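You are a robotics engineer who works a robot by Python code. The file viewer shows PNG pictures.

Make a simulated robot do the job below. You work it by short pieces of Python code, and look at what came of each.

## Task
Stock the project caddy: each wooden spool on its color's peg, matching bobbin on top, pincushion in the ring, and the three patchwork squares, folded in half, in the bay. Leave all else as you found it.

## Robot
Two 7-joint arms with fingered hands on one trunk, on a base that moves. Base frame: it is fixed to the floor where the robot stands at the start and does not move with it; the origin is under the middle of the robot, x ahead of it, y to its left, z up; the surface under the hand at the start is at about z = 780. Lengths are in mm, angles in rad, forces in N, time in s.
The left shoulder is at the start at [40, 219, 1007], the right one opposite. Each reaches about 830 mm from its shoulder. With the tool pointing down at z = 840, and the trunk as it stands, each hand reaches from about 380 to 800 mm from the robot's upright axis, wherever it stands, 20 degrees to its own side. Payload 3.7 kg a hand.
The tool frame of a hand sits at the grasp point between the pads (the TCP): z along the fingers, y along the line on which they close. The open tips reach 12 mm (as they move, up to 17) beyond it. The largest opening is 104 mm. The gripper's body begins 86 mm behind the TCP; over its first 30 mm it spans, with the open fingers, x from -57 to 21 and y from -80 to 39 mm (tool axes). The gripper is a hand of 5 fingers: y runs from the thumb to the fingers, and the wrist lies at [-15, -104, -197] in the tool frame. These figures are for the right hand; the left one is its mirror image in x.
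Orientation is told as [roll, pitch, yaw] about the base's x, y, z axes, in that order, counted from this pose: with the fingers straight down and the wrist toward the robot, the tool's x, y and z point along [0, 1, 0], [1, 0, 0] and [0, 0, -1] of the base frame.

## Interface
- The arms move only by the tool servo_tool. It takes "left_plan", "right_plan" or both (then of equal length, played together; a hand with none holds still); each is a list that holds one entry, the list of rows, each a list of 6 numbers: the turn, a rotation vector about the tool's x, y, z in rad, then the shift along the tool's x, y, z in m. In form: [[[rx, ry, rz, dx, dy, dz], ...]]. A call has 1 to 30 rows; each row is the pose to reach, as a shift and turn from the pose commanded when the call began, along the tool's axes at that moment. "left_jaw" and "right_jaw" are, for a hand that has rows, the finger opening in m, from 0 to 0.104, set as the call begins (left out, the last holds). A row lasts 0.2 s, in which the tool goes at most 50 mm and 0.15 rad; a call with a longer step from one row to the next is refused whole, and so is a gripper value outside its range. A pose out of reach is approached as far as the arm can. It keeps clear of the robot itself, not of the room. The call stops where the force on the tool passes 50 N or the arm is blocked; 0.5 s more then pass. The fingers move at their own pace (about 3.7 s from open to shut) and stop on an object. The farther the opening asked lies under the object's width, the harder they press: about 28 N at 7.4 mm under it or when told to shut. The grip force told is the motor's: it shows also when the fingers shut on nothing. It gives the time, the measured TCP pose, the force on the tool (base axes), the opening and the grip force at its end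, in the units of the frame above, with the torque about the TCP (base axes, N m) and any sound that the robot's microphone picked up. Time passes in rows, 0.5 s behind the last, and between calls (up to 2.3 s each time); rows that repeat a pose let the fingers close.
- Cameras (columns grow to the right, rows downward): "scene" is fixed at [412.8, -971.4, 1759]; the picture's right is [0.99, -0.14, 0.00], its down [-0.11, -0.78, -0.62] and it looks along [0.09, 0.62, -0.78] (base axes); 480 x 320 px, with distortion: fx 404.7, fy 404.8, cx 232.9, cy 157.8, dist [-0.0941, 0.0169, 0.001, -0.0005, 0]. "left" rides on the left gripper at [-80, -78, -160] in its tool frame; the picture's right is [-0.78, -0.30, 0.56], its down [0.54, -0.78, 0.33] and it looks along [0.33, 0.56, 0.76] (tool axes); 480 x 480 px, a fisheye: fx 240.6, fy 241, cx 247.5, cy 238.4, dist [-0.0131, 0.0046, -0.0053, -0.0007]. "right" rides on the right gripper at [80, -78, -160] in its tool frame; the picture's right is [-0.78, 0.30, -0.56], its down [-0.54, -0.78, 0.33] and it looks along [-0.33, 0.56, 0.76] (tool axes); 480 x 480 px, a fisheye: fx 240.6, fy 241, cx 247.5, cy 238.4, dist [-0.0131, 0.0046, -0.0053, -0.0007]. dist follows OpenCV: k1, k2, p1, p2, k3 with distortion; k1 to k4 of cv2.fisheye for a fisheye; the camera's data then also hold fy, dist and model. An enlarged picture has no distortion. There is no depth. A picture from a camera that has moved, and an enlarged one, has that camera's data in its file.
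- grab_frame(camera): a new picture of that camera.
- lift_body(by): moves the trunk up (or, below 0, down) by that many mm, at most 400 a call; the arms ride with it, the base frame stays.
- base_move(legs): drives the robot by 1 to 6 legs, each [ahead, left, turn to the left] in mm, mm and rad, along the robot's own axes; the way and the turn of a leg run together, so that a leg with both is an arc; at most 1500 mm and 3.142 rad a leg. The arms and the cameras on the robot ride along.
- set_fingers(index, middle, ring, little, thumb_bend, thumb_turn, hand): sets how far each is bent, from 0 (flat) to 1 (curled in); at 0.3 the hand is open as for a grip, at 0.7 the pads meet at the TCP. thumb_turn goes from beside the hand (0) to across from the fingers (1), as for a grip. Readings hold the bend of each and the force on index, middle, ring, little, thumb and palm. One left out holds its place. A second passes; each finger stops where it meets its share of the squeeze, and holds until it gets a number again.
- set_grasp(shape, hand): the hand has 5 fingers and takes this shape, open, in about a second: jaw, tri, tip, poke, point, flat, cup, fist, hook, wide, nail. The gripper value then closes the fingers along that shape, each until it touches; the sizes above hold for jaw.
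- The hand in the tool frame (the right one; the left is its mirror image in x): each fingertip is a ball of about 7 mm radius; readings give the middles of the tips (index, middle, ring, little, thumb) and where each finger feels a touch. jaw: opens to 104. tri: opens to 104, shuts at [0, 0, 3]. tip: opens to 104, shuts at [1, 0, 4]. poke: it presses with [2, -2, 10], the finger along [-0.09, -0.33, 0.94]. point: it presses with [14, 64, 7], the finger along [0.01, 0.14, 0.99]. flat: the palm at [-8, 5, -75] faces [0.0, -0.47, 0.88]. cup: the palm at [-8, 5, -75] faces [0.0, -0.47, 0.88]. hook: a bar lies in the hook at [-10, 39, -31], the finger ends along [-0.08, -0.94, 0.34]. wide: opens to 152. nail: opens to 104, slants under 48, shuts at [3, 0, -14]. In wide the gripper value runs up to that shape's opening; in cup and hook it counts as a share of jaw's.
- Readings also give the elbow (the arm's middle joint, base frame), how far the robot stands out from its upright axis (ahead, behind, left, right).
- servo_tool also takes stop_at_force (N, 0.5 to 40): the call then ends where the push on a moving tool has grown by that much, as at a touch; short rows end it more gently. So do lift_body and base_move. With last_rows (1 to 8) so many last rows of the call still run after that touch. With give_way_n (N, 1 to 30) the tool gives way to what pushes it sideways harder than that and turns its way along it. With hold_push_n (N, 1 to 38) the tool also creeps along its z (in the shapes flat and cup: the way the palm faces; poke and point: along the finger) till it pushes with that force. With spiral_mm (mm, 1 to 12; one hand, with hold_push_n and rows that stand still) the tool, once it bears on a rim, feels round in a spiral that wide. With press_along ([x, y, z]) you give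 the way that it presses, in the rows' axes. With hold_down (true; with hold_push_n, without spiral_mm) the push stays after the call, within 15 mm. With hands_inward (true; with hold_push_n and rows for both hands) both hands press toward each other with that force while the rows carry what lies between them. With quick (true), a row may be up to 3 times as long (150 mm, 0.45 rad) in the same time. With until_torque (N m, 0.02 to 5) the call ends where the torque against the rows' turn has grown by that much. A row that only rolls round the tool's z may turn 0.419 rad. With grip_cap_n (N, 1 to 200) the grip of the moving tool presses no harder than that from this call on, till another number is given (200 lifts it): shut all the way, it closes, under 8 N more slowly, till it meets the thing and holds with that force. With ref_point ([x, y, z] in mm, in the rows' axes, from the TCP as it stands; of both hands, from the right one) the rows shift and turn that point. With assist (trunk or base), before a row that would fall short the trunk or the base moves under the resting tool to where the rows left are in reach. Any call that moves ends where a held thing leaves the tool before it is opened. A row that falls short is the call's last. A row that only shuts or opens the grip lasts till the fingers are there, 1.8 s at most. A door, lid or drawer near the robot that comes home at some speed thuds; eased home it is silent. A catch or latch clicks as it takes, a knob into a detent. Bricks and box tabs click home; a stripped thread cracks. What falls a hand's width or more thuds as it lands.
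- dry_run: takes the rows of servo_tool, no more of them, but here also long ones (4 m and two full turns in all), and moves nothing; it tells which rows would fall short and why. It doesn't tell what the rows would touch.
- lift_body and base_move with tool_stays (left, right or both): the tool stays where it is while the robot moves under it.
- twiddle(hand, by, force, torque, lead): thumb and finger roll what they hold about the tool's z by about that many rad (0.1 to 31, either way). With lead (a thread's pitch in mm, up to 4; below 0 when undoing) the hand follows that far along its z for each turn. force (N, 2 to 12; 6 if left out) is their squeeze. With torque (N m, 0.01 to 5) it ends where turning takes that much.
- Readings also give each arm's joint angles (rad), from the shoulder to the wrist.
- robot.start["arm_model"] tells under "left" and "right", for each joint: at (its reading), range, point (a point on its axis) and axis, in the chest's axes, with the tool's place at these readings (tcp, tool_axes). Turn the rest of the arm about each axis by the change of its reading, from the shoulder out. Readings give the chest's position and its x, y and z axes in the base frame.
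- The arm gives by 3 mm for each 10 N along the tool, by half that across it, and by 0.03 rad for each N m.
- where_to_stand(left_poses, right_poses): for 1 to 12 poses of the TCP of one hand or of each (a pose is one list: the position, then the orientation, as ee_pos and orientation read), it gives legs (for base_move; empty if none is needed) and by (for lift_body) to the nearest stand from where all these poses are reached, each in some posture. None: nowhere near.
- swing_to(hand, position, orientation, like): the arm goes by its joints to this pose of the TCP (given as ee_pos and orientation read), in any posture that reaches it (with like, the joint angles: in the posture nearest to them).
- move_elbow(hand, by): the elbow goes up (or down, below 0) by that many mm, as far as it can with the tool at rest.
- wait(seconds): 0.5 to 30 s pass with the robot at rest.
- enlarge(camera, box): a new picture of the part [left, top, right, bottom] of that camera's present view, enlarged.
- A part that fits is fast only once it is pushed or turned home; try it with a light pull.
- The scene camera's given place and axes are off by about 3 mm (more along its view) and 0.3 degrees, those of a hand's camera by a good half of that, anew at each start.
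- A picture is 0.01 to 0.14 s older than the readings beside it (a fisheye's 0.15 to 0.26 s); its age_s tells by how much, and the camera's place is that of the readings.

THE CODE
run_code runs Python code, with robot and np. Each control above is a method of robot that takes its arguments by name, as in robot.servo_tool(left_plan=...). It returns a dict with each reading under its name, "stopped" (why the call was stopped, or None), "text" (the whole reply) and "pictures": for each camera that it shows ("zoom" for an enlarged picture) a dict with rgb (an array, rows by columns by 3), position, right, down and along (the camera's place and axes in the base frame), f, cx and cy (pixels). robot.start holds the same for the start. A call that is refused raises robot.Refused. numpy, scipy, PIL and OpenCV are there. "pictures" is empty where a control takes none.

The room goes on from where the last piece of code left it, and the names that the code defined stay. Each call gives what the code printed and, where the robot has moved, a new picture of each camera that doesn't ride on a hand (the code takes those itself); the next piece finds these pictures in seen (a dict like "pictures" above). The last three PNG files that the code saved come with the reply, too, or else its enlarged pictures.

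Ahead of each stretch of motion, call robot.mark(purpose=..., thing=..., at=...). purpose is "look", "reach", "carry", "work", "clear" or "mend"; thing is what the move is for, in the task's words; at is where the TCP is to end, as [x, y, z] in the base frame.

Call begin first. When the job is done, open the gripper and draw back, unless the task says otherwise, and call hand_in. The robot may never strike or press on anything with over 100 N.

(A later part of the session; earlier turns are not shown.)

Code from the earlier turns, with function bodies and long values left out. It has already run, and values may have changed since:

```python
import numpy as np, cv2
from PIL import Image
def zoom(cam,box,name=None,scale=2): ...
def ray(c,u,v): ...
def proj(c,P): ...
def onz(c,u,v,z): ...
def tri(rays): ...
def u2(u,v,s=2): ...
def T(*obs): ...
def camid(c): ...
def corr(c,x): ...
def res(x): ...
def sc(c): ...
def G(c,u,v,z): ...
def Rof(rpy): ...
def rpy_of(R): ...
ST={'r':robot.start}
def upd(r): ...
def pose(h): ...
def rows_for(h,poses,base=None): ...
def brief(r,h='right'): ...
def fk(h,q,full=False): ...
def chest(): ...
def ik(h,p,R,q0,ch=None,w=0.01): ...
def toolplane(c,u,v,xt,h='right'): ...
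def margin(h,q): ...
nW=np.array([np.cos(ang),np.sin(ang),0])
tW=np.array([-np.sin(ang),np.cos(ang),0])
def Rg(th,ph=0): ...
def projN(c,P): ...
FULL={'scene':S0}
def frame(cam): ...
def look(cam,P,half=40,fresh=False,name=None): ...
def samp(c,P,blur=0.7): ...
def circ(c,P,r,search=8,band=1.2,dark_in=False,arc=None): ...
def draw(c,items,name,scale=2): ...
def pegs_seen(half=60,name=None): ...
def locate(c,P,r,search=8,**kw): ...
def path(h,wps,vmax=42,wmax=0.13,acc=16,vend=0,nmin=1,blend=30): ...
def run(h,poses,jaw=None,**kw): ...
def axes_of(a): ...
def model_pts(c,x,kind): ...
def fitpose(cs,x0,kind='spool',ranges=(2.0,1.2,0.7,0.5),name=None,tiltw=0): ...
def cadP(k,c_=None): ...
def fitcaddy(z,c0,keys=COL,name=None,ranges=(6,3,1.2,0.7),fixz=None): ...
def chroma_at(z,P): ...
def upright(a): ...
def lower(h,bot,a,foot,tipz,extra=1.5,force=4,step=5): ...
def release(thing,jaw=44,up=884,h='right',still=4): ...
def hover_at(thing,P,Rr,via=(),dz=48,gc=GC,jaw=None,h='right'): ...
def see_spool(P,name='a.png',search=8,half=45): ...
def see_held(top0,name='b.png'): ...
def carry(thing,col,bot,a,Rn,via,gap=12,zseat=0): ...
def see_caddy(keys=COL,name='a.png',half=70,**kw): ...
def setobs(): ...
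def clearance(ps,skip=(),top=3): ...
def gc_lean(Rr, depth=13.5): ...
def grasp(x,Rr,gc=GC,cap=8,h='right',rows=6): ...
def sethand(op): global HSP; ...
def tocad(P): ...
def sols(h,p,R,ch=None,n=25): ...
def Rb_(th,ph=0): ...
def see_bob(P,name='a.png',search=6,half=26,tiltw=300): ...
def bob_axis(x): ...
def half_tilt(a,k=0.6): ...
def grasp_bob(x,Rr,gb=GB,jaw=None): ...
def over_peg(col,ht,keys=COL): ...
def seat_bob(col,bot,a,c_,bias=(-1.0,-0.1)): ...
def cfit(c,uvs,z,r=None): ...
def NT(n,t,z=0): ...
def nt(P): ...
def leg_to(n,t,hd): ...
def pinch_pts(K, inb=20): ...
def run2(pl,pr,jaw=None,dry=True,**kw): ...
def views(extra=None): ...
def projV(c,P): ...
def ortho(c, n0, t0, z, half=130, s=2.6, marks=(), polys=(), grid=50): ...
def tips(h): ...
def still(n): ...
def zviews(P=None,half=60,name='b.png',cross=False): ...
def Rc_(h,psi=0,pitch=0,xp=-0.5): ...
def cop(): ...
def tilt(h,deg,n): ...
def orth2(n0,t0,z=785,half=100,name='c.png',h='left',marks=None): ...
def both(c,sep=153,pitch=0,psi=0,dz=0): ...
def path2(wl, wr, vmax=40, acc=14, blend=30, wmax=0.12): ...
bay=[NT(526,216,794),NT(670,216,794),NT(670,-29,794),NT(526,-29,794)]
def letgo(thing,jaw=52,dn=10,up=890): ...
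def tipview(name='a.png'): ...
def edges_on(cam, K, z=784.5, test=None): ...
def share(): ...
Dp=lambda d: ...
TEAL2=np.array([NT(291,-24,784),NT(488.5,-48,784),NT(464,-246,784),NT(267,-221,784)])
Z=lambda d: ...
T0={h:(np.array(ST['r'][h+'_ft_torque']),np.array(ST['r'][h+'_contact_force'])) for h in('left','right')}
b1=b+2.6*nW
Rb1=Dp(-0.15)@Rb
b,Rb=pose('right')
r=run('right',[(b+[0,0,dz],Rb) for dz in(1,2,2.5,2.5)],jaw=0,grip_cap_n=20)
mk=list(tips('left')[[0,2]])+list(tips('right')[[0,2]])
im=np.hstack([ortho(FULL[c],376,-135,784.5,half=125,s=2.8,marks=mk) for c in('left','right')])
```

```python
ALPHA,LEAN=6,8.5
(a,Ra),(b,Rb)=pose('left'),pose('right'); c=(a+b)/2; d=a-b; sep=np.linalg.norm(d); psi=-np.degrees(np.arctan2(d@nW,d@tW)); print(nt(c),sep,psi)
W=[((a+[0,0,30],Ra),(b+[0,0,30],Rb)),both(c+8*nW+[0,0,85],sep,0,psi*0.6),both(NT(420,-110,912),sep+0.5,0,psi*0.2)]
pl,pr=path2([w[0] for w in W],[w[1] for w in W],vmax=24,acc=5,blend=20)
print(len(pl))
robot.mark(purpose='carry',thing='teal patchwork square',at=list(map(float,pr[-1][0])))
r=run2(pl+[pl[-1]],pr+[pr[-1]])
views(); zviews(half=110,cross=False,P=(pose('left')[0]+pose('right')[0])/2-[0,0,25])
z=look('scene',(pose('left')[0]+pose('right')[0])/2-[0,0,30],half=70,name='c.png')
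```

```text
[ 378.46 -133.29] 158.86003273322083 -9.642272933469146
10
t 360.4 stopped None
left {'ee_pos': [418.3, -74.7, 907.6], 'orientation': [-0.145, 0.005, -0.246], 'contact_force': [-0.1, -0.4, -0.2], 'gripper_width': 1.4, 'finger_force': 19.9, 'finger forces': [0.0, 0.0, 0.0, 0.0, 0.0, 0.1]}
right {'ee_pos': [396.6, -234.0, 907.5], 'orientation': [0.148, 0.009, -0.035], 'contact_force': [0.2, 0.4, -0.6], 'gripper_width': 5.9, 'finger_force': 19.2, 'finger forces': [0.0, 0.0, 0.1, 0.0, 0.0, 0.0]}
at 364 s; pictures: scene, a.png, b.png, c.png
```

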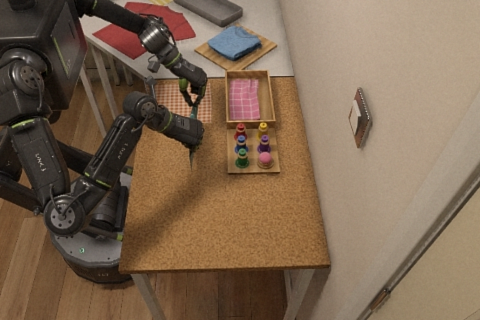

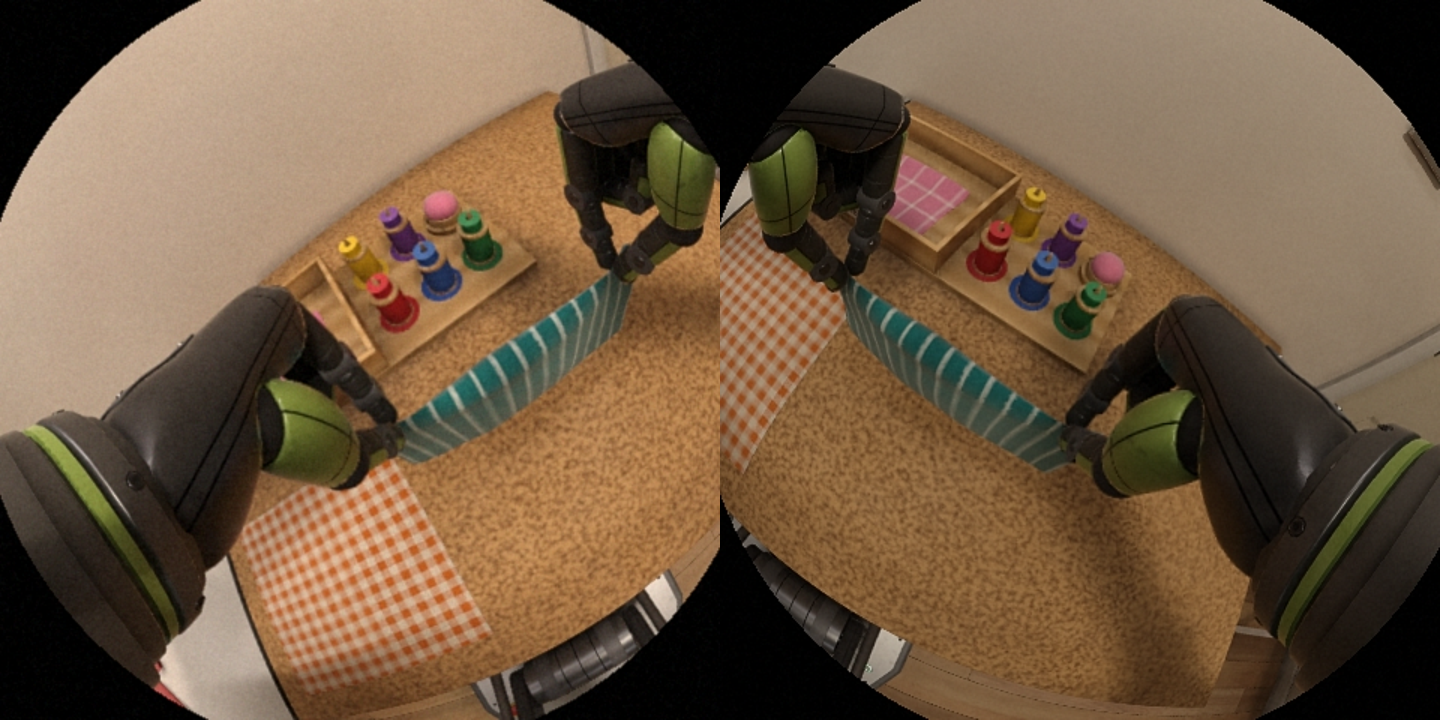

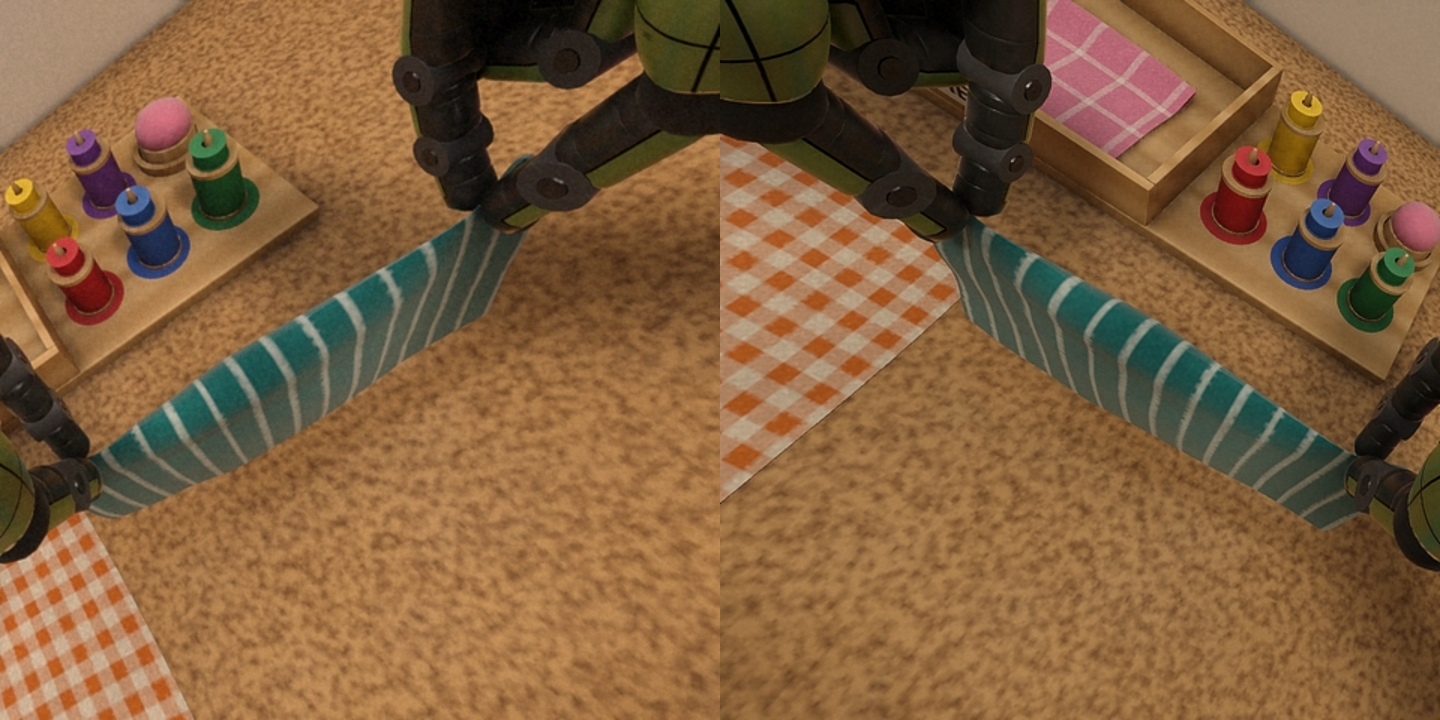

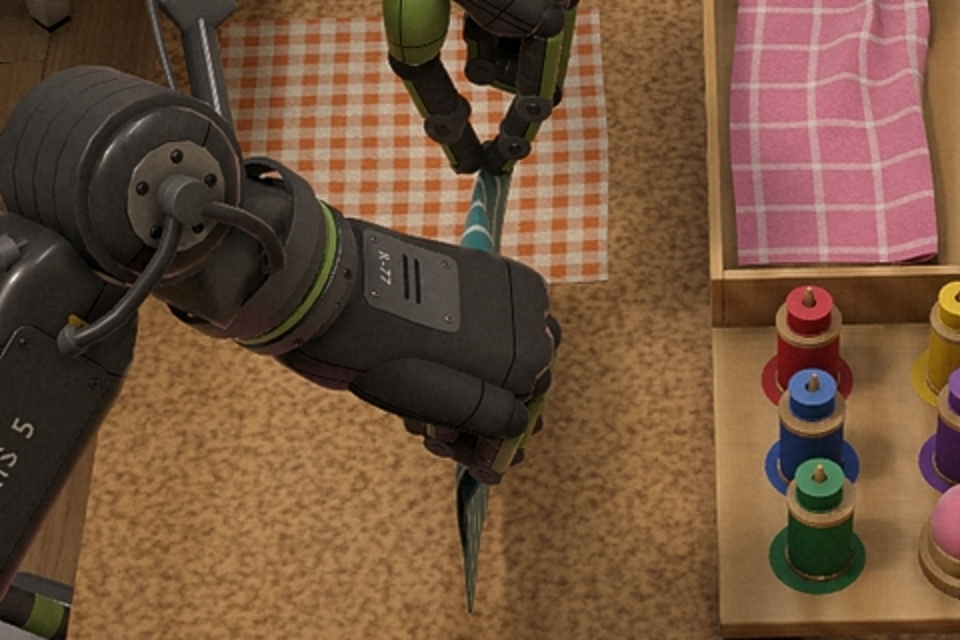

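```python
sep=160
W=[both(NT(462,45,914),sep),both(NT(488,100,910),sep),both(NT(530,100,893),sep,2),both(NT(577,100,867),sep,4),both(NT(616,100,850),sep,7),both(NT(628,100,826),sep,8)]
pl,pr=path2([w[0] for w in W],[w[1] for w in W],vmax=26,acc=5,blend=16)
print(len(pl),[(nt((a[0]+b[0])/2).round().tolist(),round(a[0][2])) for a,b in zip(pl,pr)])
robot.mark(purpose='carry',thing='teal patchwork square',at=list(map(float,pr[-1][0])))
r=run2(pl+[pl[-1]],pr+[pr[-1]])
views(); zviews(half=110,cross=False,P=(pose('left')[0]+pose('right')[0])/2-[20,0,15])
z=look('scene',NT(600,80,830),half=65,name='c.png')
```

```text
20 [([423.0, -105.0], 908), ([425.0, -96.0], 908), ([429.0, -83.0], 909), ([433.0, -64.0], 909), ([439.0, -42.0], 910), ([446.0, -18.0], 911), ([452.0, 6.0], 912), ([458.0, 30.0], 913), ([466.0, 54.0], 913), ([477.0, 76.0], 912), ([489.0, 96.0], 909), ([510.0, 100.0], 901), ([533.0, 100.0], 891), ([555.0, 100.0], 879), ([577.0, 100.0], 867), ([598.0, 100.0], 858), ([613.0, 100.0], 848), ([622.0, 100.0], 838), ([626.0, 100.0], 830), ([628.0, 100.0], 826)]
t 370.2 stopped None
left {'ee_pos': [642.3, 113.4, 825.8], 'orientation': [-0.164, 0.136, -0.204], 'contact_force': [0.1, -0.1, -0.3], 'gripper_width': 1.1, 'finger_force': 20.1, 'finger forces': [0.1, 0.0, 0.0, 0.0, 0.1, 0.1]}
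right {'ee_pos': [627.0, -46.2, 827.3], 'orientation': [0.161, 0.127, 0.0], 'contact_force': [0.2, 0.3, -0.5], 'gripper_width': 5.9, 'finger_force': 20.0, 'finger forces': [0.0, 0.0, 0.0, 0.1, 0.1, 0.0]}
at 372 s; pictures: scene, a.png, b.png, c.png
```

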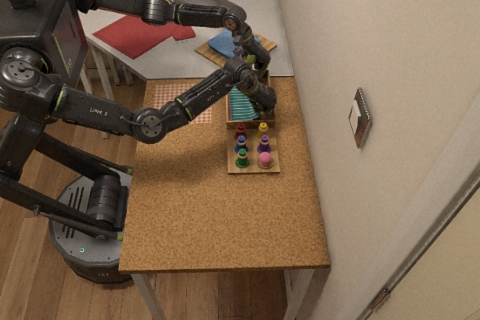

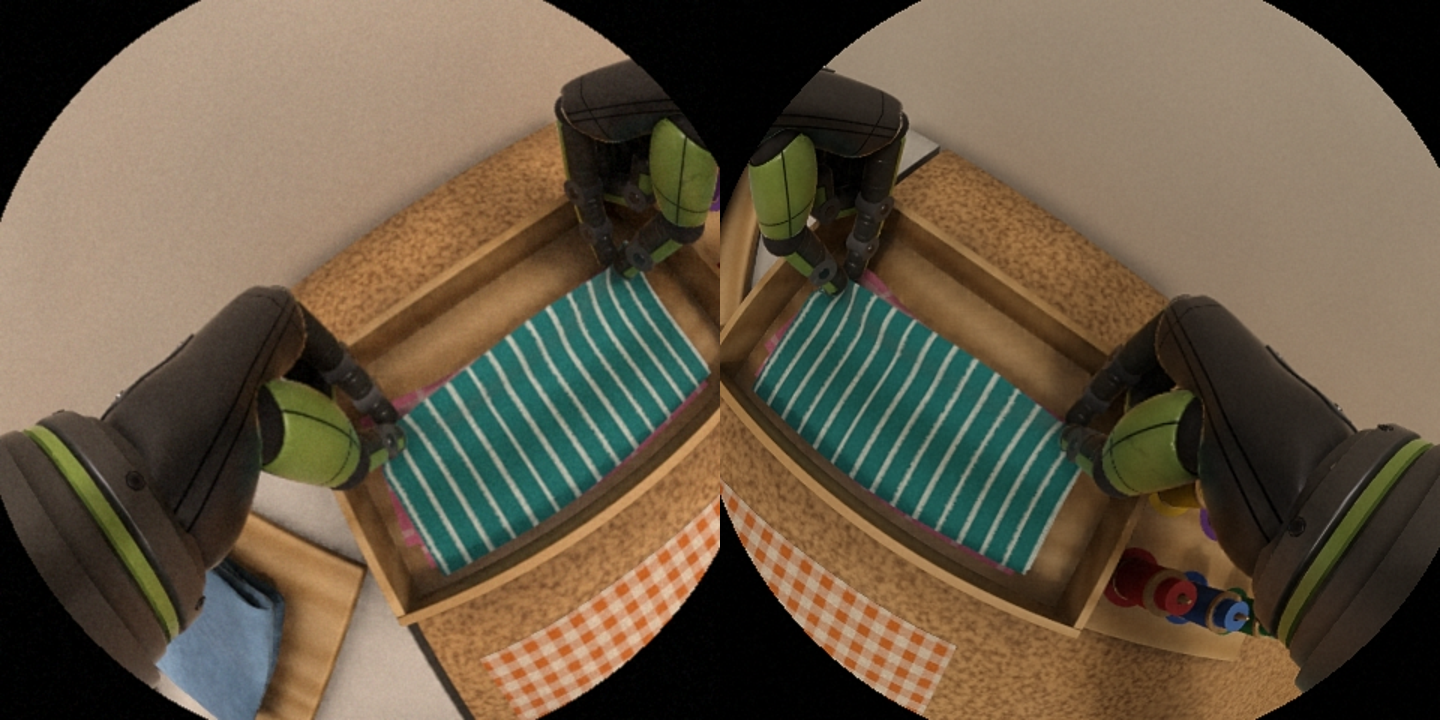

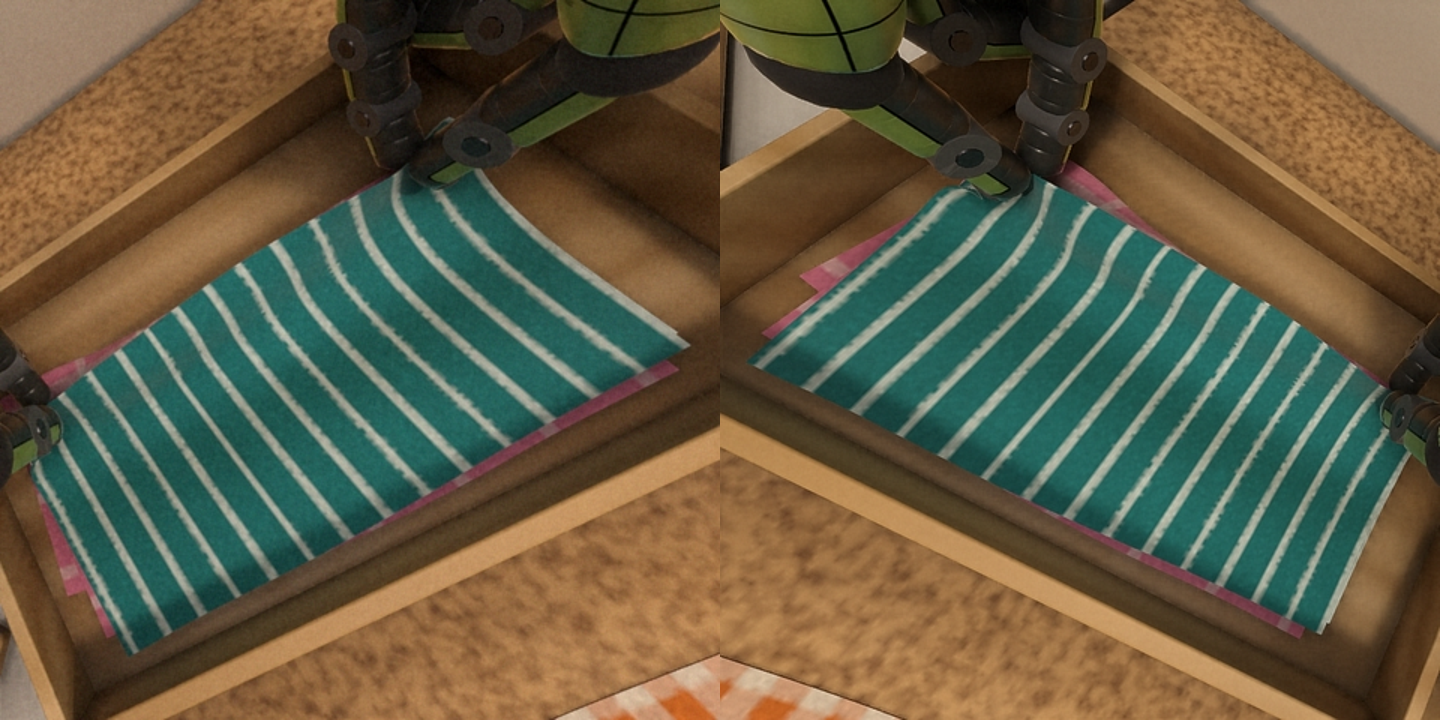

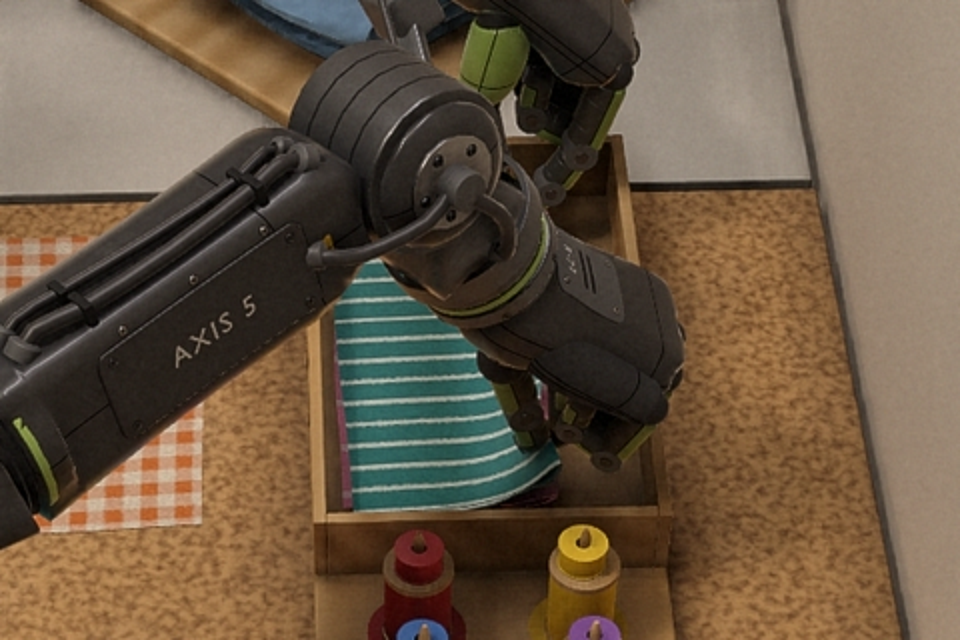

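```python
ALPHA,LEAN=3,8
ORA=np.array([(284.2,169.5,784),(483.1,155.7,784),(467,-42.3,784),(268.4,-25.8,784)],float)
pp,psi=pinch_pts(ORA,18); print({h:nt(pp[h]) for h in pp},psi)
hov={h:(np.r_[pp[h][:2],803]+(3*nW if h=='right' else 1.5*nW+2*tW),Rc_(h,psi,0.5,0.2)) for h in pp}
(a,Ra),(b,Rb)=pose('left'),pose('right')
robot.mark(purpose='clear',thing='teal patchwork square',at=list(map(float,b+[0,0,50])))
r=run2([(a+dn*nW+[0,0,dz],Ra) for dn,dz in[(1,0),(2,0),(2,1),(2,5),(1,15),(-2,30),(-6,42)]],[(b+dn*nW+[0,0,dz],Rb) for dn,dz in[(1,0),(2,0),(2,1),(2,5),(1,15),(-2,30),(-6,42)]],jaw=20)
views()
im=np.hstack([ortho(FULL[c],590,95,802,half=140,s=2.5,polys=[bay]) for c in('left','right')]); Image.fromarray(im).save('c.png')
```

```text
{'left': array([364.66, 184.45]), 'right': array([368.78,  23.21])} 1.4629719482527066
t 373.8 stopped None
left {'ee_pos': [636.5, 114.2, 868.1], 'orientation': [-0.162, 0.136, -0.204], 'contact_force': [0.3, -0.2, -0.4], 'gripper_width': 22.7, 'finger_force': 0.1, 'finger forces': [0.0, 0.0, 0.1, 0.1, 0.1, 0.1]}
right {'ee_pos': [620.9, -46.5, 869.2], 'orientation': [0.161, 0.136, -0.002], 'contact_force': [0.5, 0.9, -0.7], 'gripper_width': 21.0, 'finger_force': 0.1, 'finger forces': [0.0, 0.0, 0.1, 0.0, 0.1, 0.0]}
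at 374 s; pictures: scene, a.png, c.png
```

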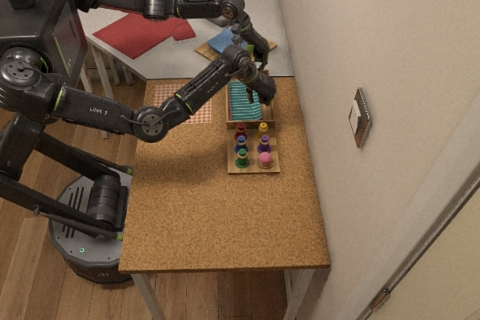

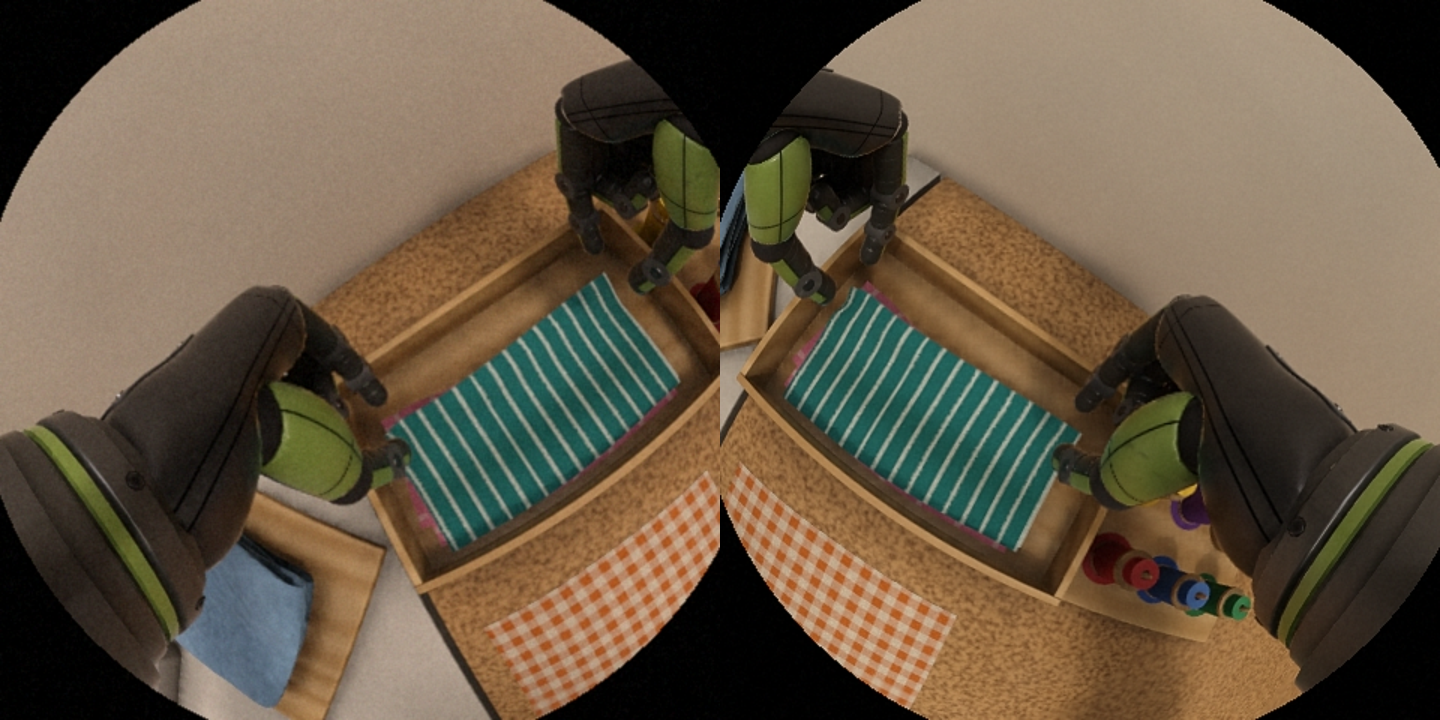

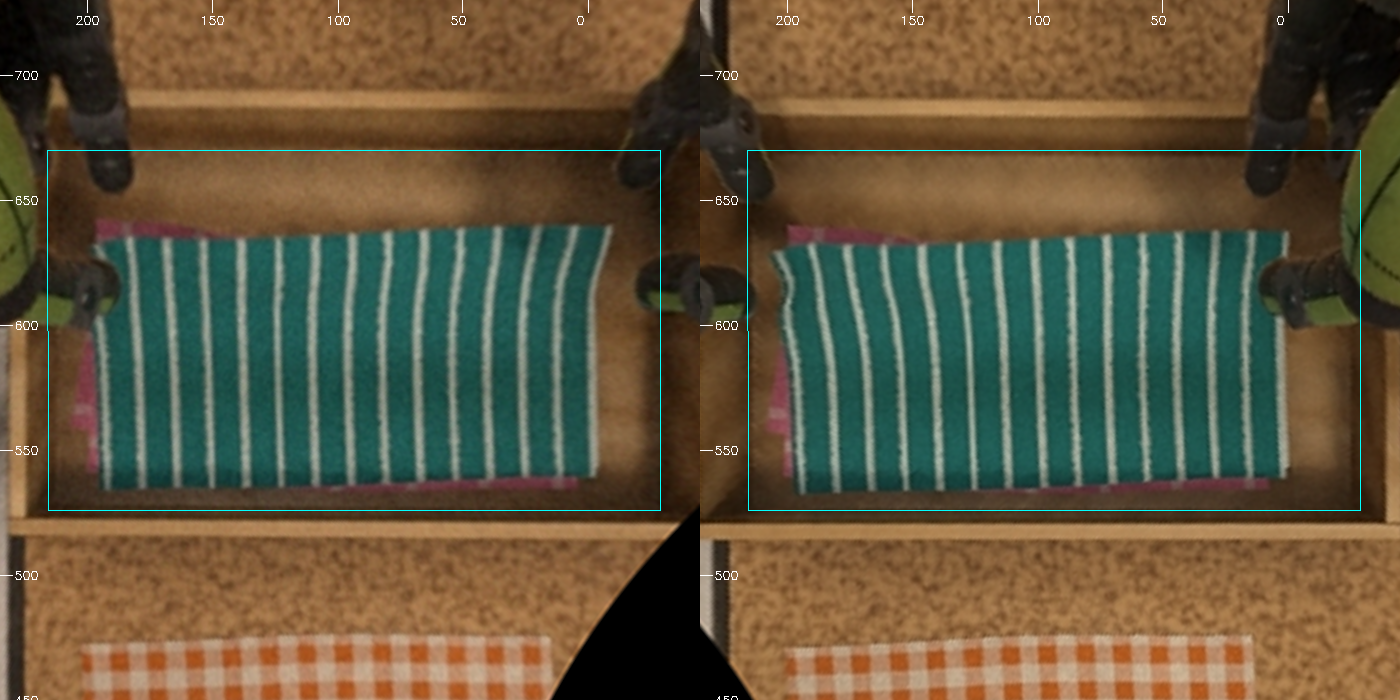

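```python
W=[both(NT(470,103,868),162,2),both(NT(385,105,832),163,0.5,psi)]
pl,pr=path2([w[0] for w in W]+[hov['left']],[w[1] for w in W]+[hov['right']],vmax=40,acc=10,blend=30)
print(len(pl),[(nt((a[0]+b[0])/2).round().tolist(),round(a[0][2])) for a,b in zip(pl,pr)])
robot.mark(purpose='reach',thing='orange patchwork square',at=list(map(float,np.r_[pr[-1][0][:2],795])))
r=run2(pl+[pl[-1]],pr+[pr[-1]])
T0={h:(np.array(ST['r'][h+'_ft_torque']),np.array(ST['r'][h+'_contact_force'])) for h in('left','right')}
share()
frame('left');frame('right')
for cam in('left','right'): print(cam,edges_on(cam,ORA))
mk=list(tips('left')[[0,2]])+list(tips('right')[[0,2]])
im=np.hstack([ortho(FULL[c],366,104,784.5,half=125,s=2.8,marks=mk,polys=[ORA]) for c in('left','right')]); Image.fromarray(im).save('c.png')
TV=tipview()
```

```text
11 [([613.0, 101.0], 868), ([596.0, 101.0], 868), ([570.0, 101.0], 868), ([536.0, 102.0], 868), ([500.0, 102.0], 868), ([465.0, 103.0], 864), ([431.0, 104.0], 852), ([401.0, 105.0], 838), ([383.0, 105.0], 824), ([373.0, 105.0], 810), ([369.0, 105.0], 803)]
t 377.4 stopped None
left {'ee_pos': [384.2, 146.9, 803.5], 'orientation': [-0.141, 0.015, -0.14], 'contact_force': [0.1, -0.2, 0.2], 'gripper_width': 22.7, 'finger_force': 0.1, 'finger forces': [0.0, 0.1, 0.0, 0.0, 0.0, 0.0]}
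right {'ee_pos': [372.8, -15.9, 802.0], 'orientation': [0.143, 0.011, -0.031], 'contact_force': [0.3, 0.2, -0.5], 'gripper_width': 21.0, 'finger_force': 0.0, 'finger forces': [0.1, 0.1, 0.0, 0.0, 0.0, 0.0]}
left F [0. 0. 0.] centre of load along n 0.0 w 22.7 grip 0.1 [([384.0, 185.7], np.float64(799.6)), ([347.4, 187.7], np.float64(800.6))]
right F [0. 0. 0.] centre of load along n 0.0 w 21.0 grip 0.0 [([389.7, 26.0], np.float64(798.1)), ([353.7, 23.3], np.float64(798.8))]
left {'near': [-3.4, -3.8, -2.4, -2.6, 0.1], 'far': [-0.6, -1.9, -0.1, -1.3, 1.6]}
right {'near': [-3.9, -6.4, -4.8, -4.7, -6.2], 'far': [-0.5, -1.6, -1.3, -0.1, 3.9]}
at 377 s; pictures: scene, c.png, a.png
```

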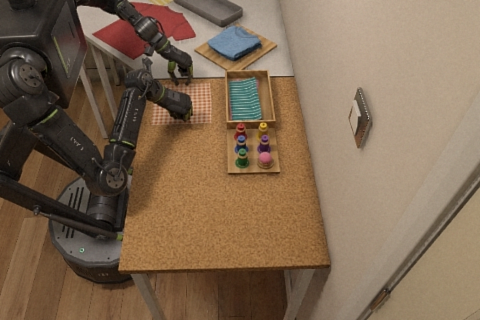

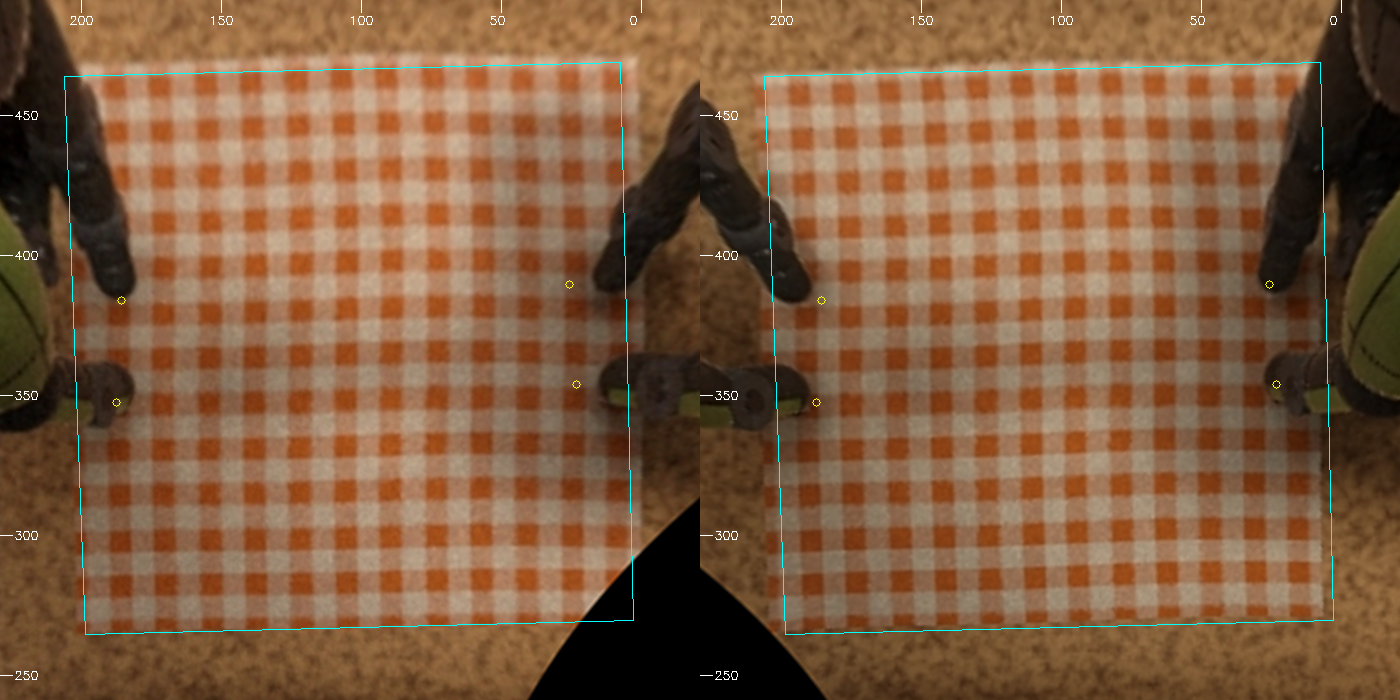

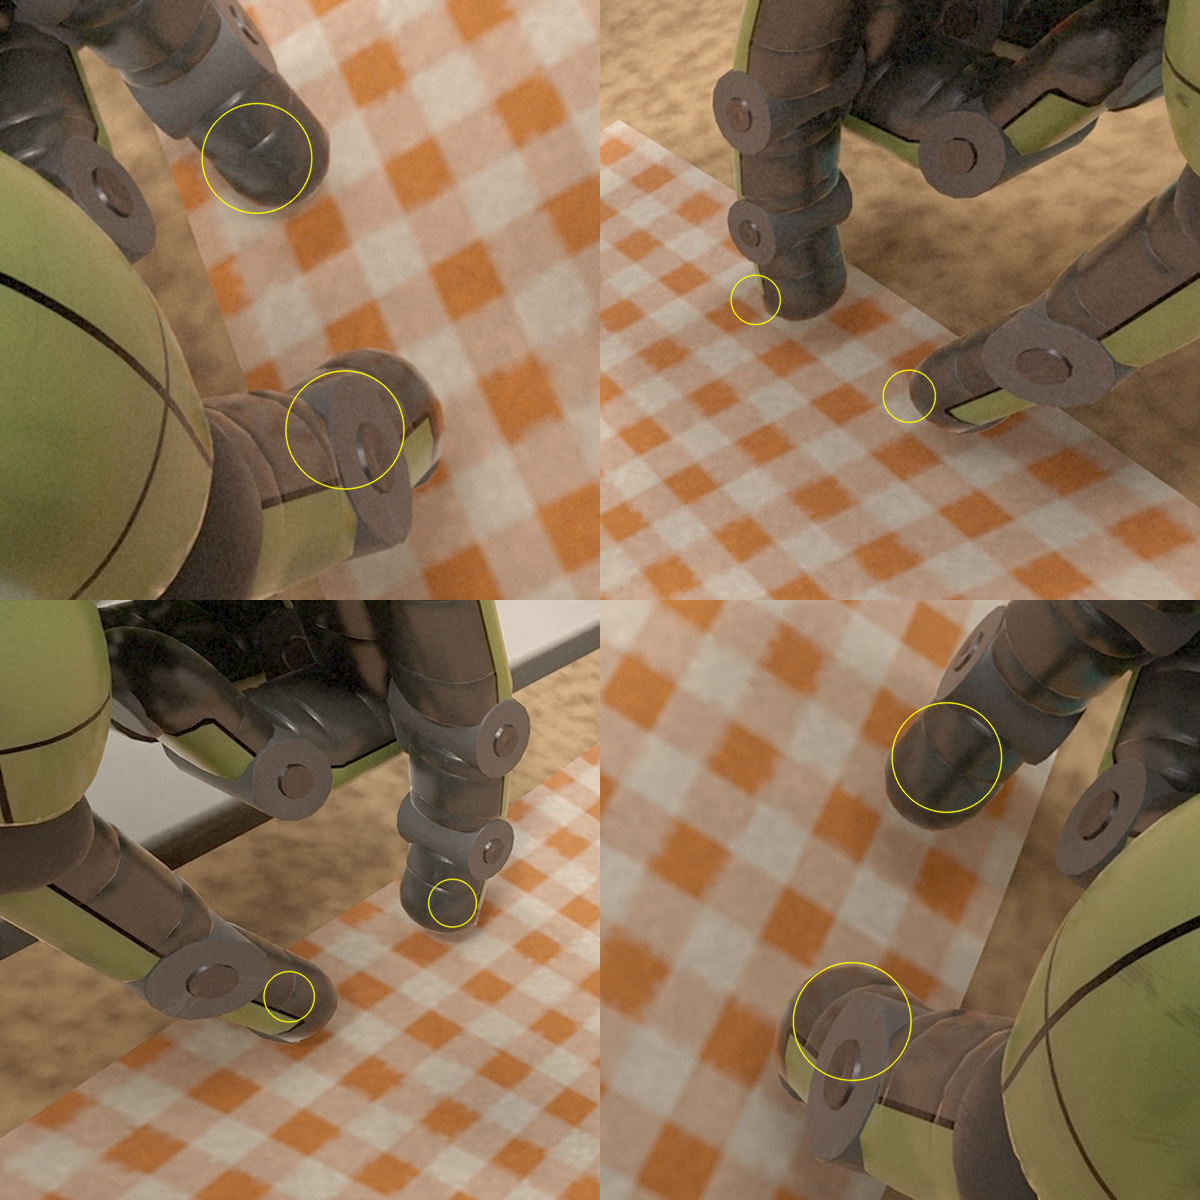

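```python
rows=[]
for cam,t0 in(('left',180),('right',30)):
    row=[]
    for n0 in(267,367,467):
        z=look(cam,NT(n0,t0,784.5),half=45)
        row.append(ortho(z,n0,t0,784.5,half=25,s=9,marks=mk,polys=[ORA],grid=10))
    rows.append(np.hstack(row))
Image.fromarray(np.vstack(rows)).save('c.png')
```

```text
at 377 s; pictures: c.png
```

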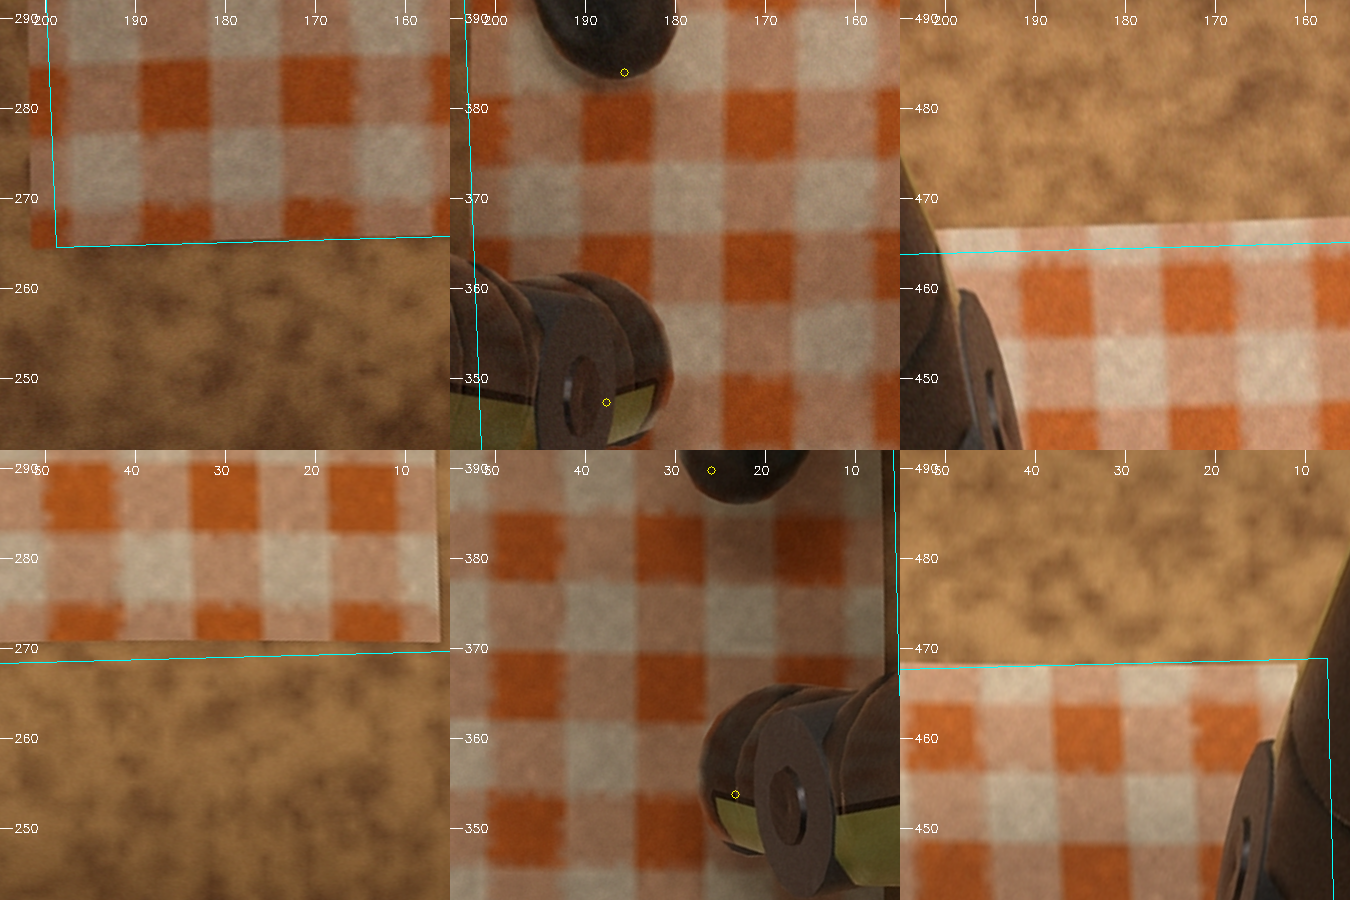

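```python
(a,Ra),(b,Rb)=pose('left'),pose('right')
a1=a+0.7*nW; b1=b+0.5*nW; Ra1=Dp(-0.28)@Ra; Rb1=Dp(0.05)@Rb
robot.mark(purpose='reach',thing='orange patchwork square',at=list(map(float,np.r_[b1[:2],794.5])))
r=run2([(np.r_[a1[:2],797.5],Ra1)]+[(np.r_[a1[:2],792.0],Ra1)]*3,[(np.r_[b1[:2],797.0],Rb1)]+[(np.r_[b1[:2],792.0],Rb1)]*3,hold_push_n=12)
share()
frame('left');frame('right')
mk=list(tips('left')[[0,2]])+list(tips('right')[[0,2]])
im=np.hstack([ortho(FULL[c],366,104,784.5,half=125,s=2.8,marks=mk,polys=[ORA]) for c in('left','right')]); Image.fromarray(im).save('c.png')
TV=tipview()
```

```text
t 378.7 stopped None
left {'ee_pos': [385.5, 145.5, 793.7], 'orientation': [-0.145, 0.005, -0.14], 'contact_force': [0.3, -0.3, 10.8], 'gripper_width': 17.6, 'finger_force': 0.0, 'finger forces': [0.0, 0.0, 0.0, 0.0, 0.0, 0.1]}
right {'ee_pos': [375.7, -15.8, 792.6], 'orientation': [0.147, -0.005, -0.033], 'contact_force': [4.4, -0.2, 8.7], 'gripper_width': 18.8, 'finger_force': 5.1, 'finger forces': [0.0, 0.0, 0.0, 0.0, 0.1, 0.0]}
left F [ 0.2 -0.1 10.6] centre of load along n 2.7 w 17.6 grip 0.0 [([376.9, 183.7], np.float64(791.9)), ([357.5, 185.1], np.float64(792.8))]
right F [4.1 0.  9.2] centre of load along n 9.4 w 18.8 grip 5.1 [([385.2, 27.6], np.float64(791.4)), ([367.7, 24.3], np.float64(793.5))]
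at 379 s; pictures: scene, c.png, a.png
```

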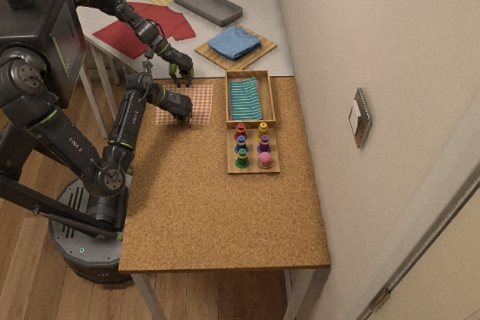

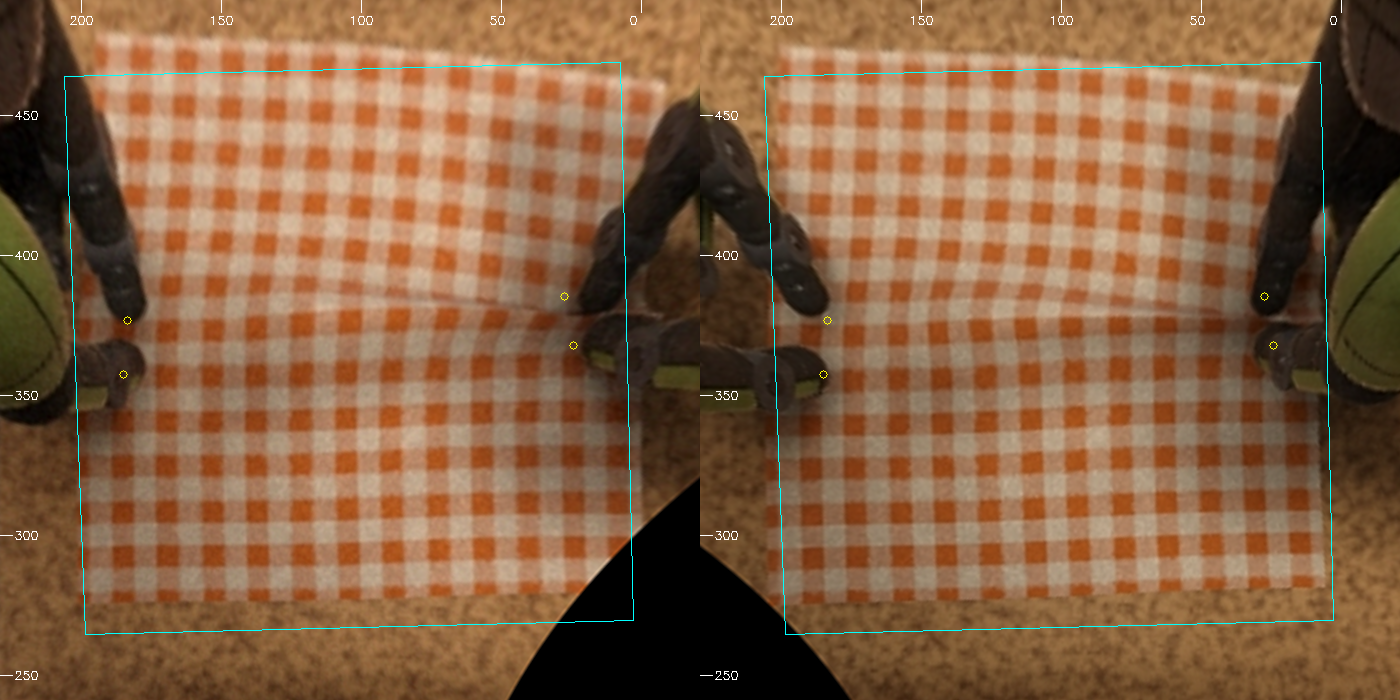

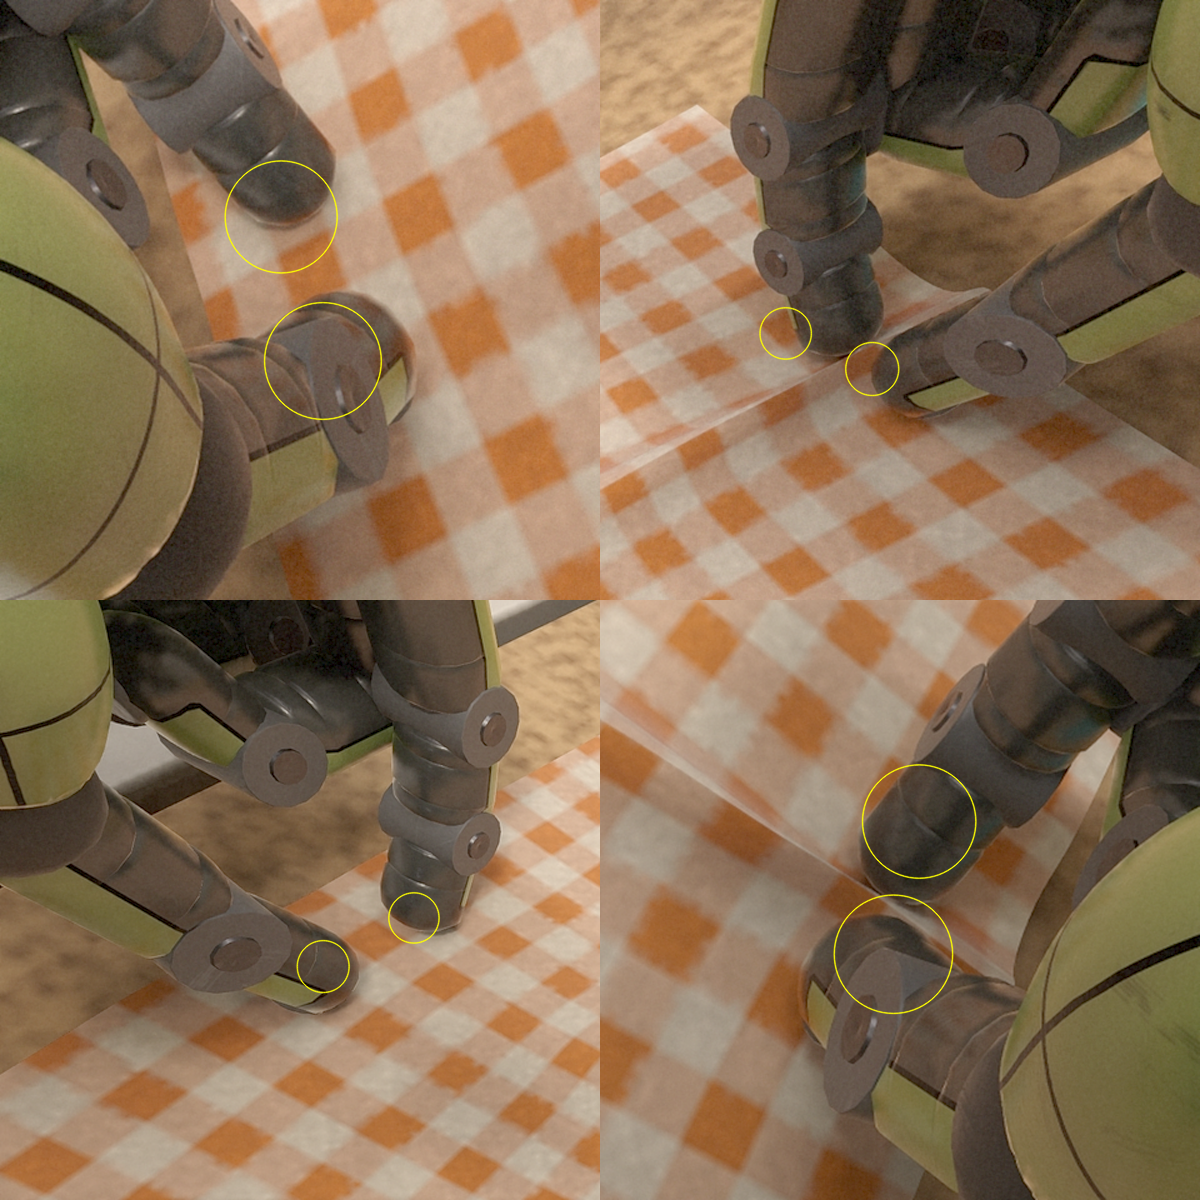

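```python
(a,Ra),(b,Rb)=pose('left'),pose('right')
a1=NT(377.3,184.5,a[2])
robot.mark(purpose='mend',thing='orange patchwork square',at=list(map(float,a1)))
pl=[(a+(a1-a)*e+[0,0,dz+3.3],Dp(0.1*e)@Ra) for e,dz in[(0,7),(.4,9),(.8,8),(1,6),(1,5),(1,5)]]
pr=[(b+[0,0,dz],Rb) for dz in(0.5,1.5,2,2,2,2)]
r=upd(robot.servo_tool(left_plan=[rows_for('left',pl)],right_plan=[rows_for('right',pr)],left_jaw=0.024,right_jaw=0.0,grip_cap_n=20)); brief(r,['left','right'])
T0['left']=(np.array(ST['r']['left_ft_torque']),np.array(ST['r']['left_contact_force']))
share(); print(r['right_fingertips'][0],r['right_fingertips'][4])
frame('left');frame('right')
mk=list(tips('left')[[0,2]])+list(tips('right')[[0,2]])
im=np.hstack([ortho(FULL[c],366,104,784.5,half=125,s=2.8,marks=mk,polys=[ORA]) for c in('left','right')]); Image.fromarray(im).save('c.png')
TV=tipview()
row=[]
for n0 in(277,377,477):
    z=look('left',NT(n0,180,784.5),half=45); row.append(ortho(z,n0,180,784.5,half=25,s=9,marks=mk,grid=10))
Image.fromarray(np.hstack(row)).save('b.png')
```

```text
t 381.1 stopped None
left {'ee_pos': [394.3, 143.8, 796.7], 'orientation': [-0.141, 0.009, -0.138], 'contact_force': [-0.1, -0.3, 0.3], 'gripper_width': 23.8, 'finger_force': 0.1, 'finger forces': [0.0, 0.0, 0.0, 0.1, 0.0, 0.1]}
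right {'ee_pos': [375.2, -15.1, 793.4], 'orientation': [0.146, 0.001, -0.033], 'contact_force': [2.8, -0.3, 7.4], 'gripper_width': 9.2, 'finger_force': 20.0, 'finger forces': [0.0, 0.1, 0.1, 0.0, 0.1, 0.0]}
left F [0. 0. 0.] centre of load along n 0.0 w 23.8 grip 0.1 [([397.3, 183.8], np.float64(792.8)), ([356.0, 185.1], np.float64(794.3))]
right F [ 2.5 -0.2  7.9] centre of load along n 8.1 w 9.2 grip 20.0 [([381.4, 26.1], np.float64(791.5)), ([368.1, 25.8], np.float64(793.2))]
[0.5, 6.8, 2.0] [1.4, -6.5, 0.4]
at 381 s; pictures: scene, c.png, a.png, b.png
```

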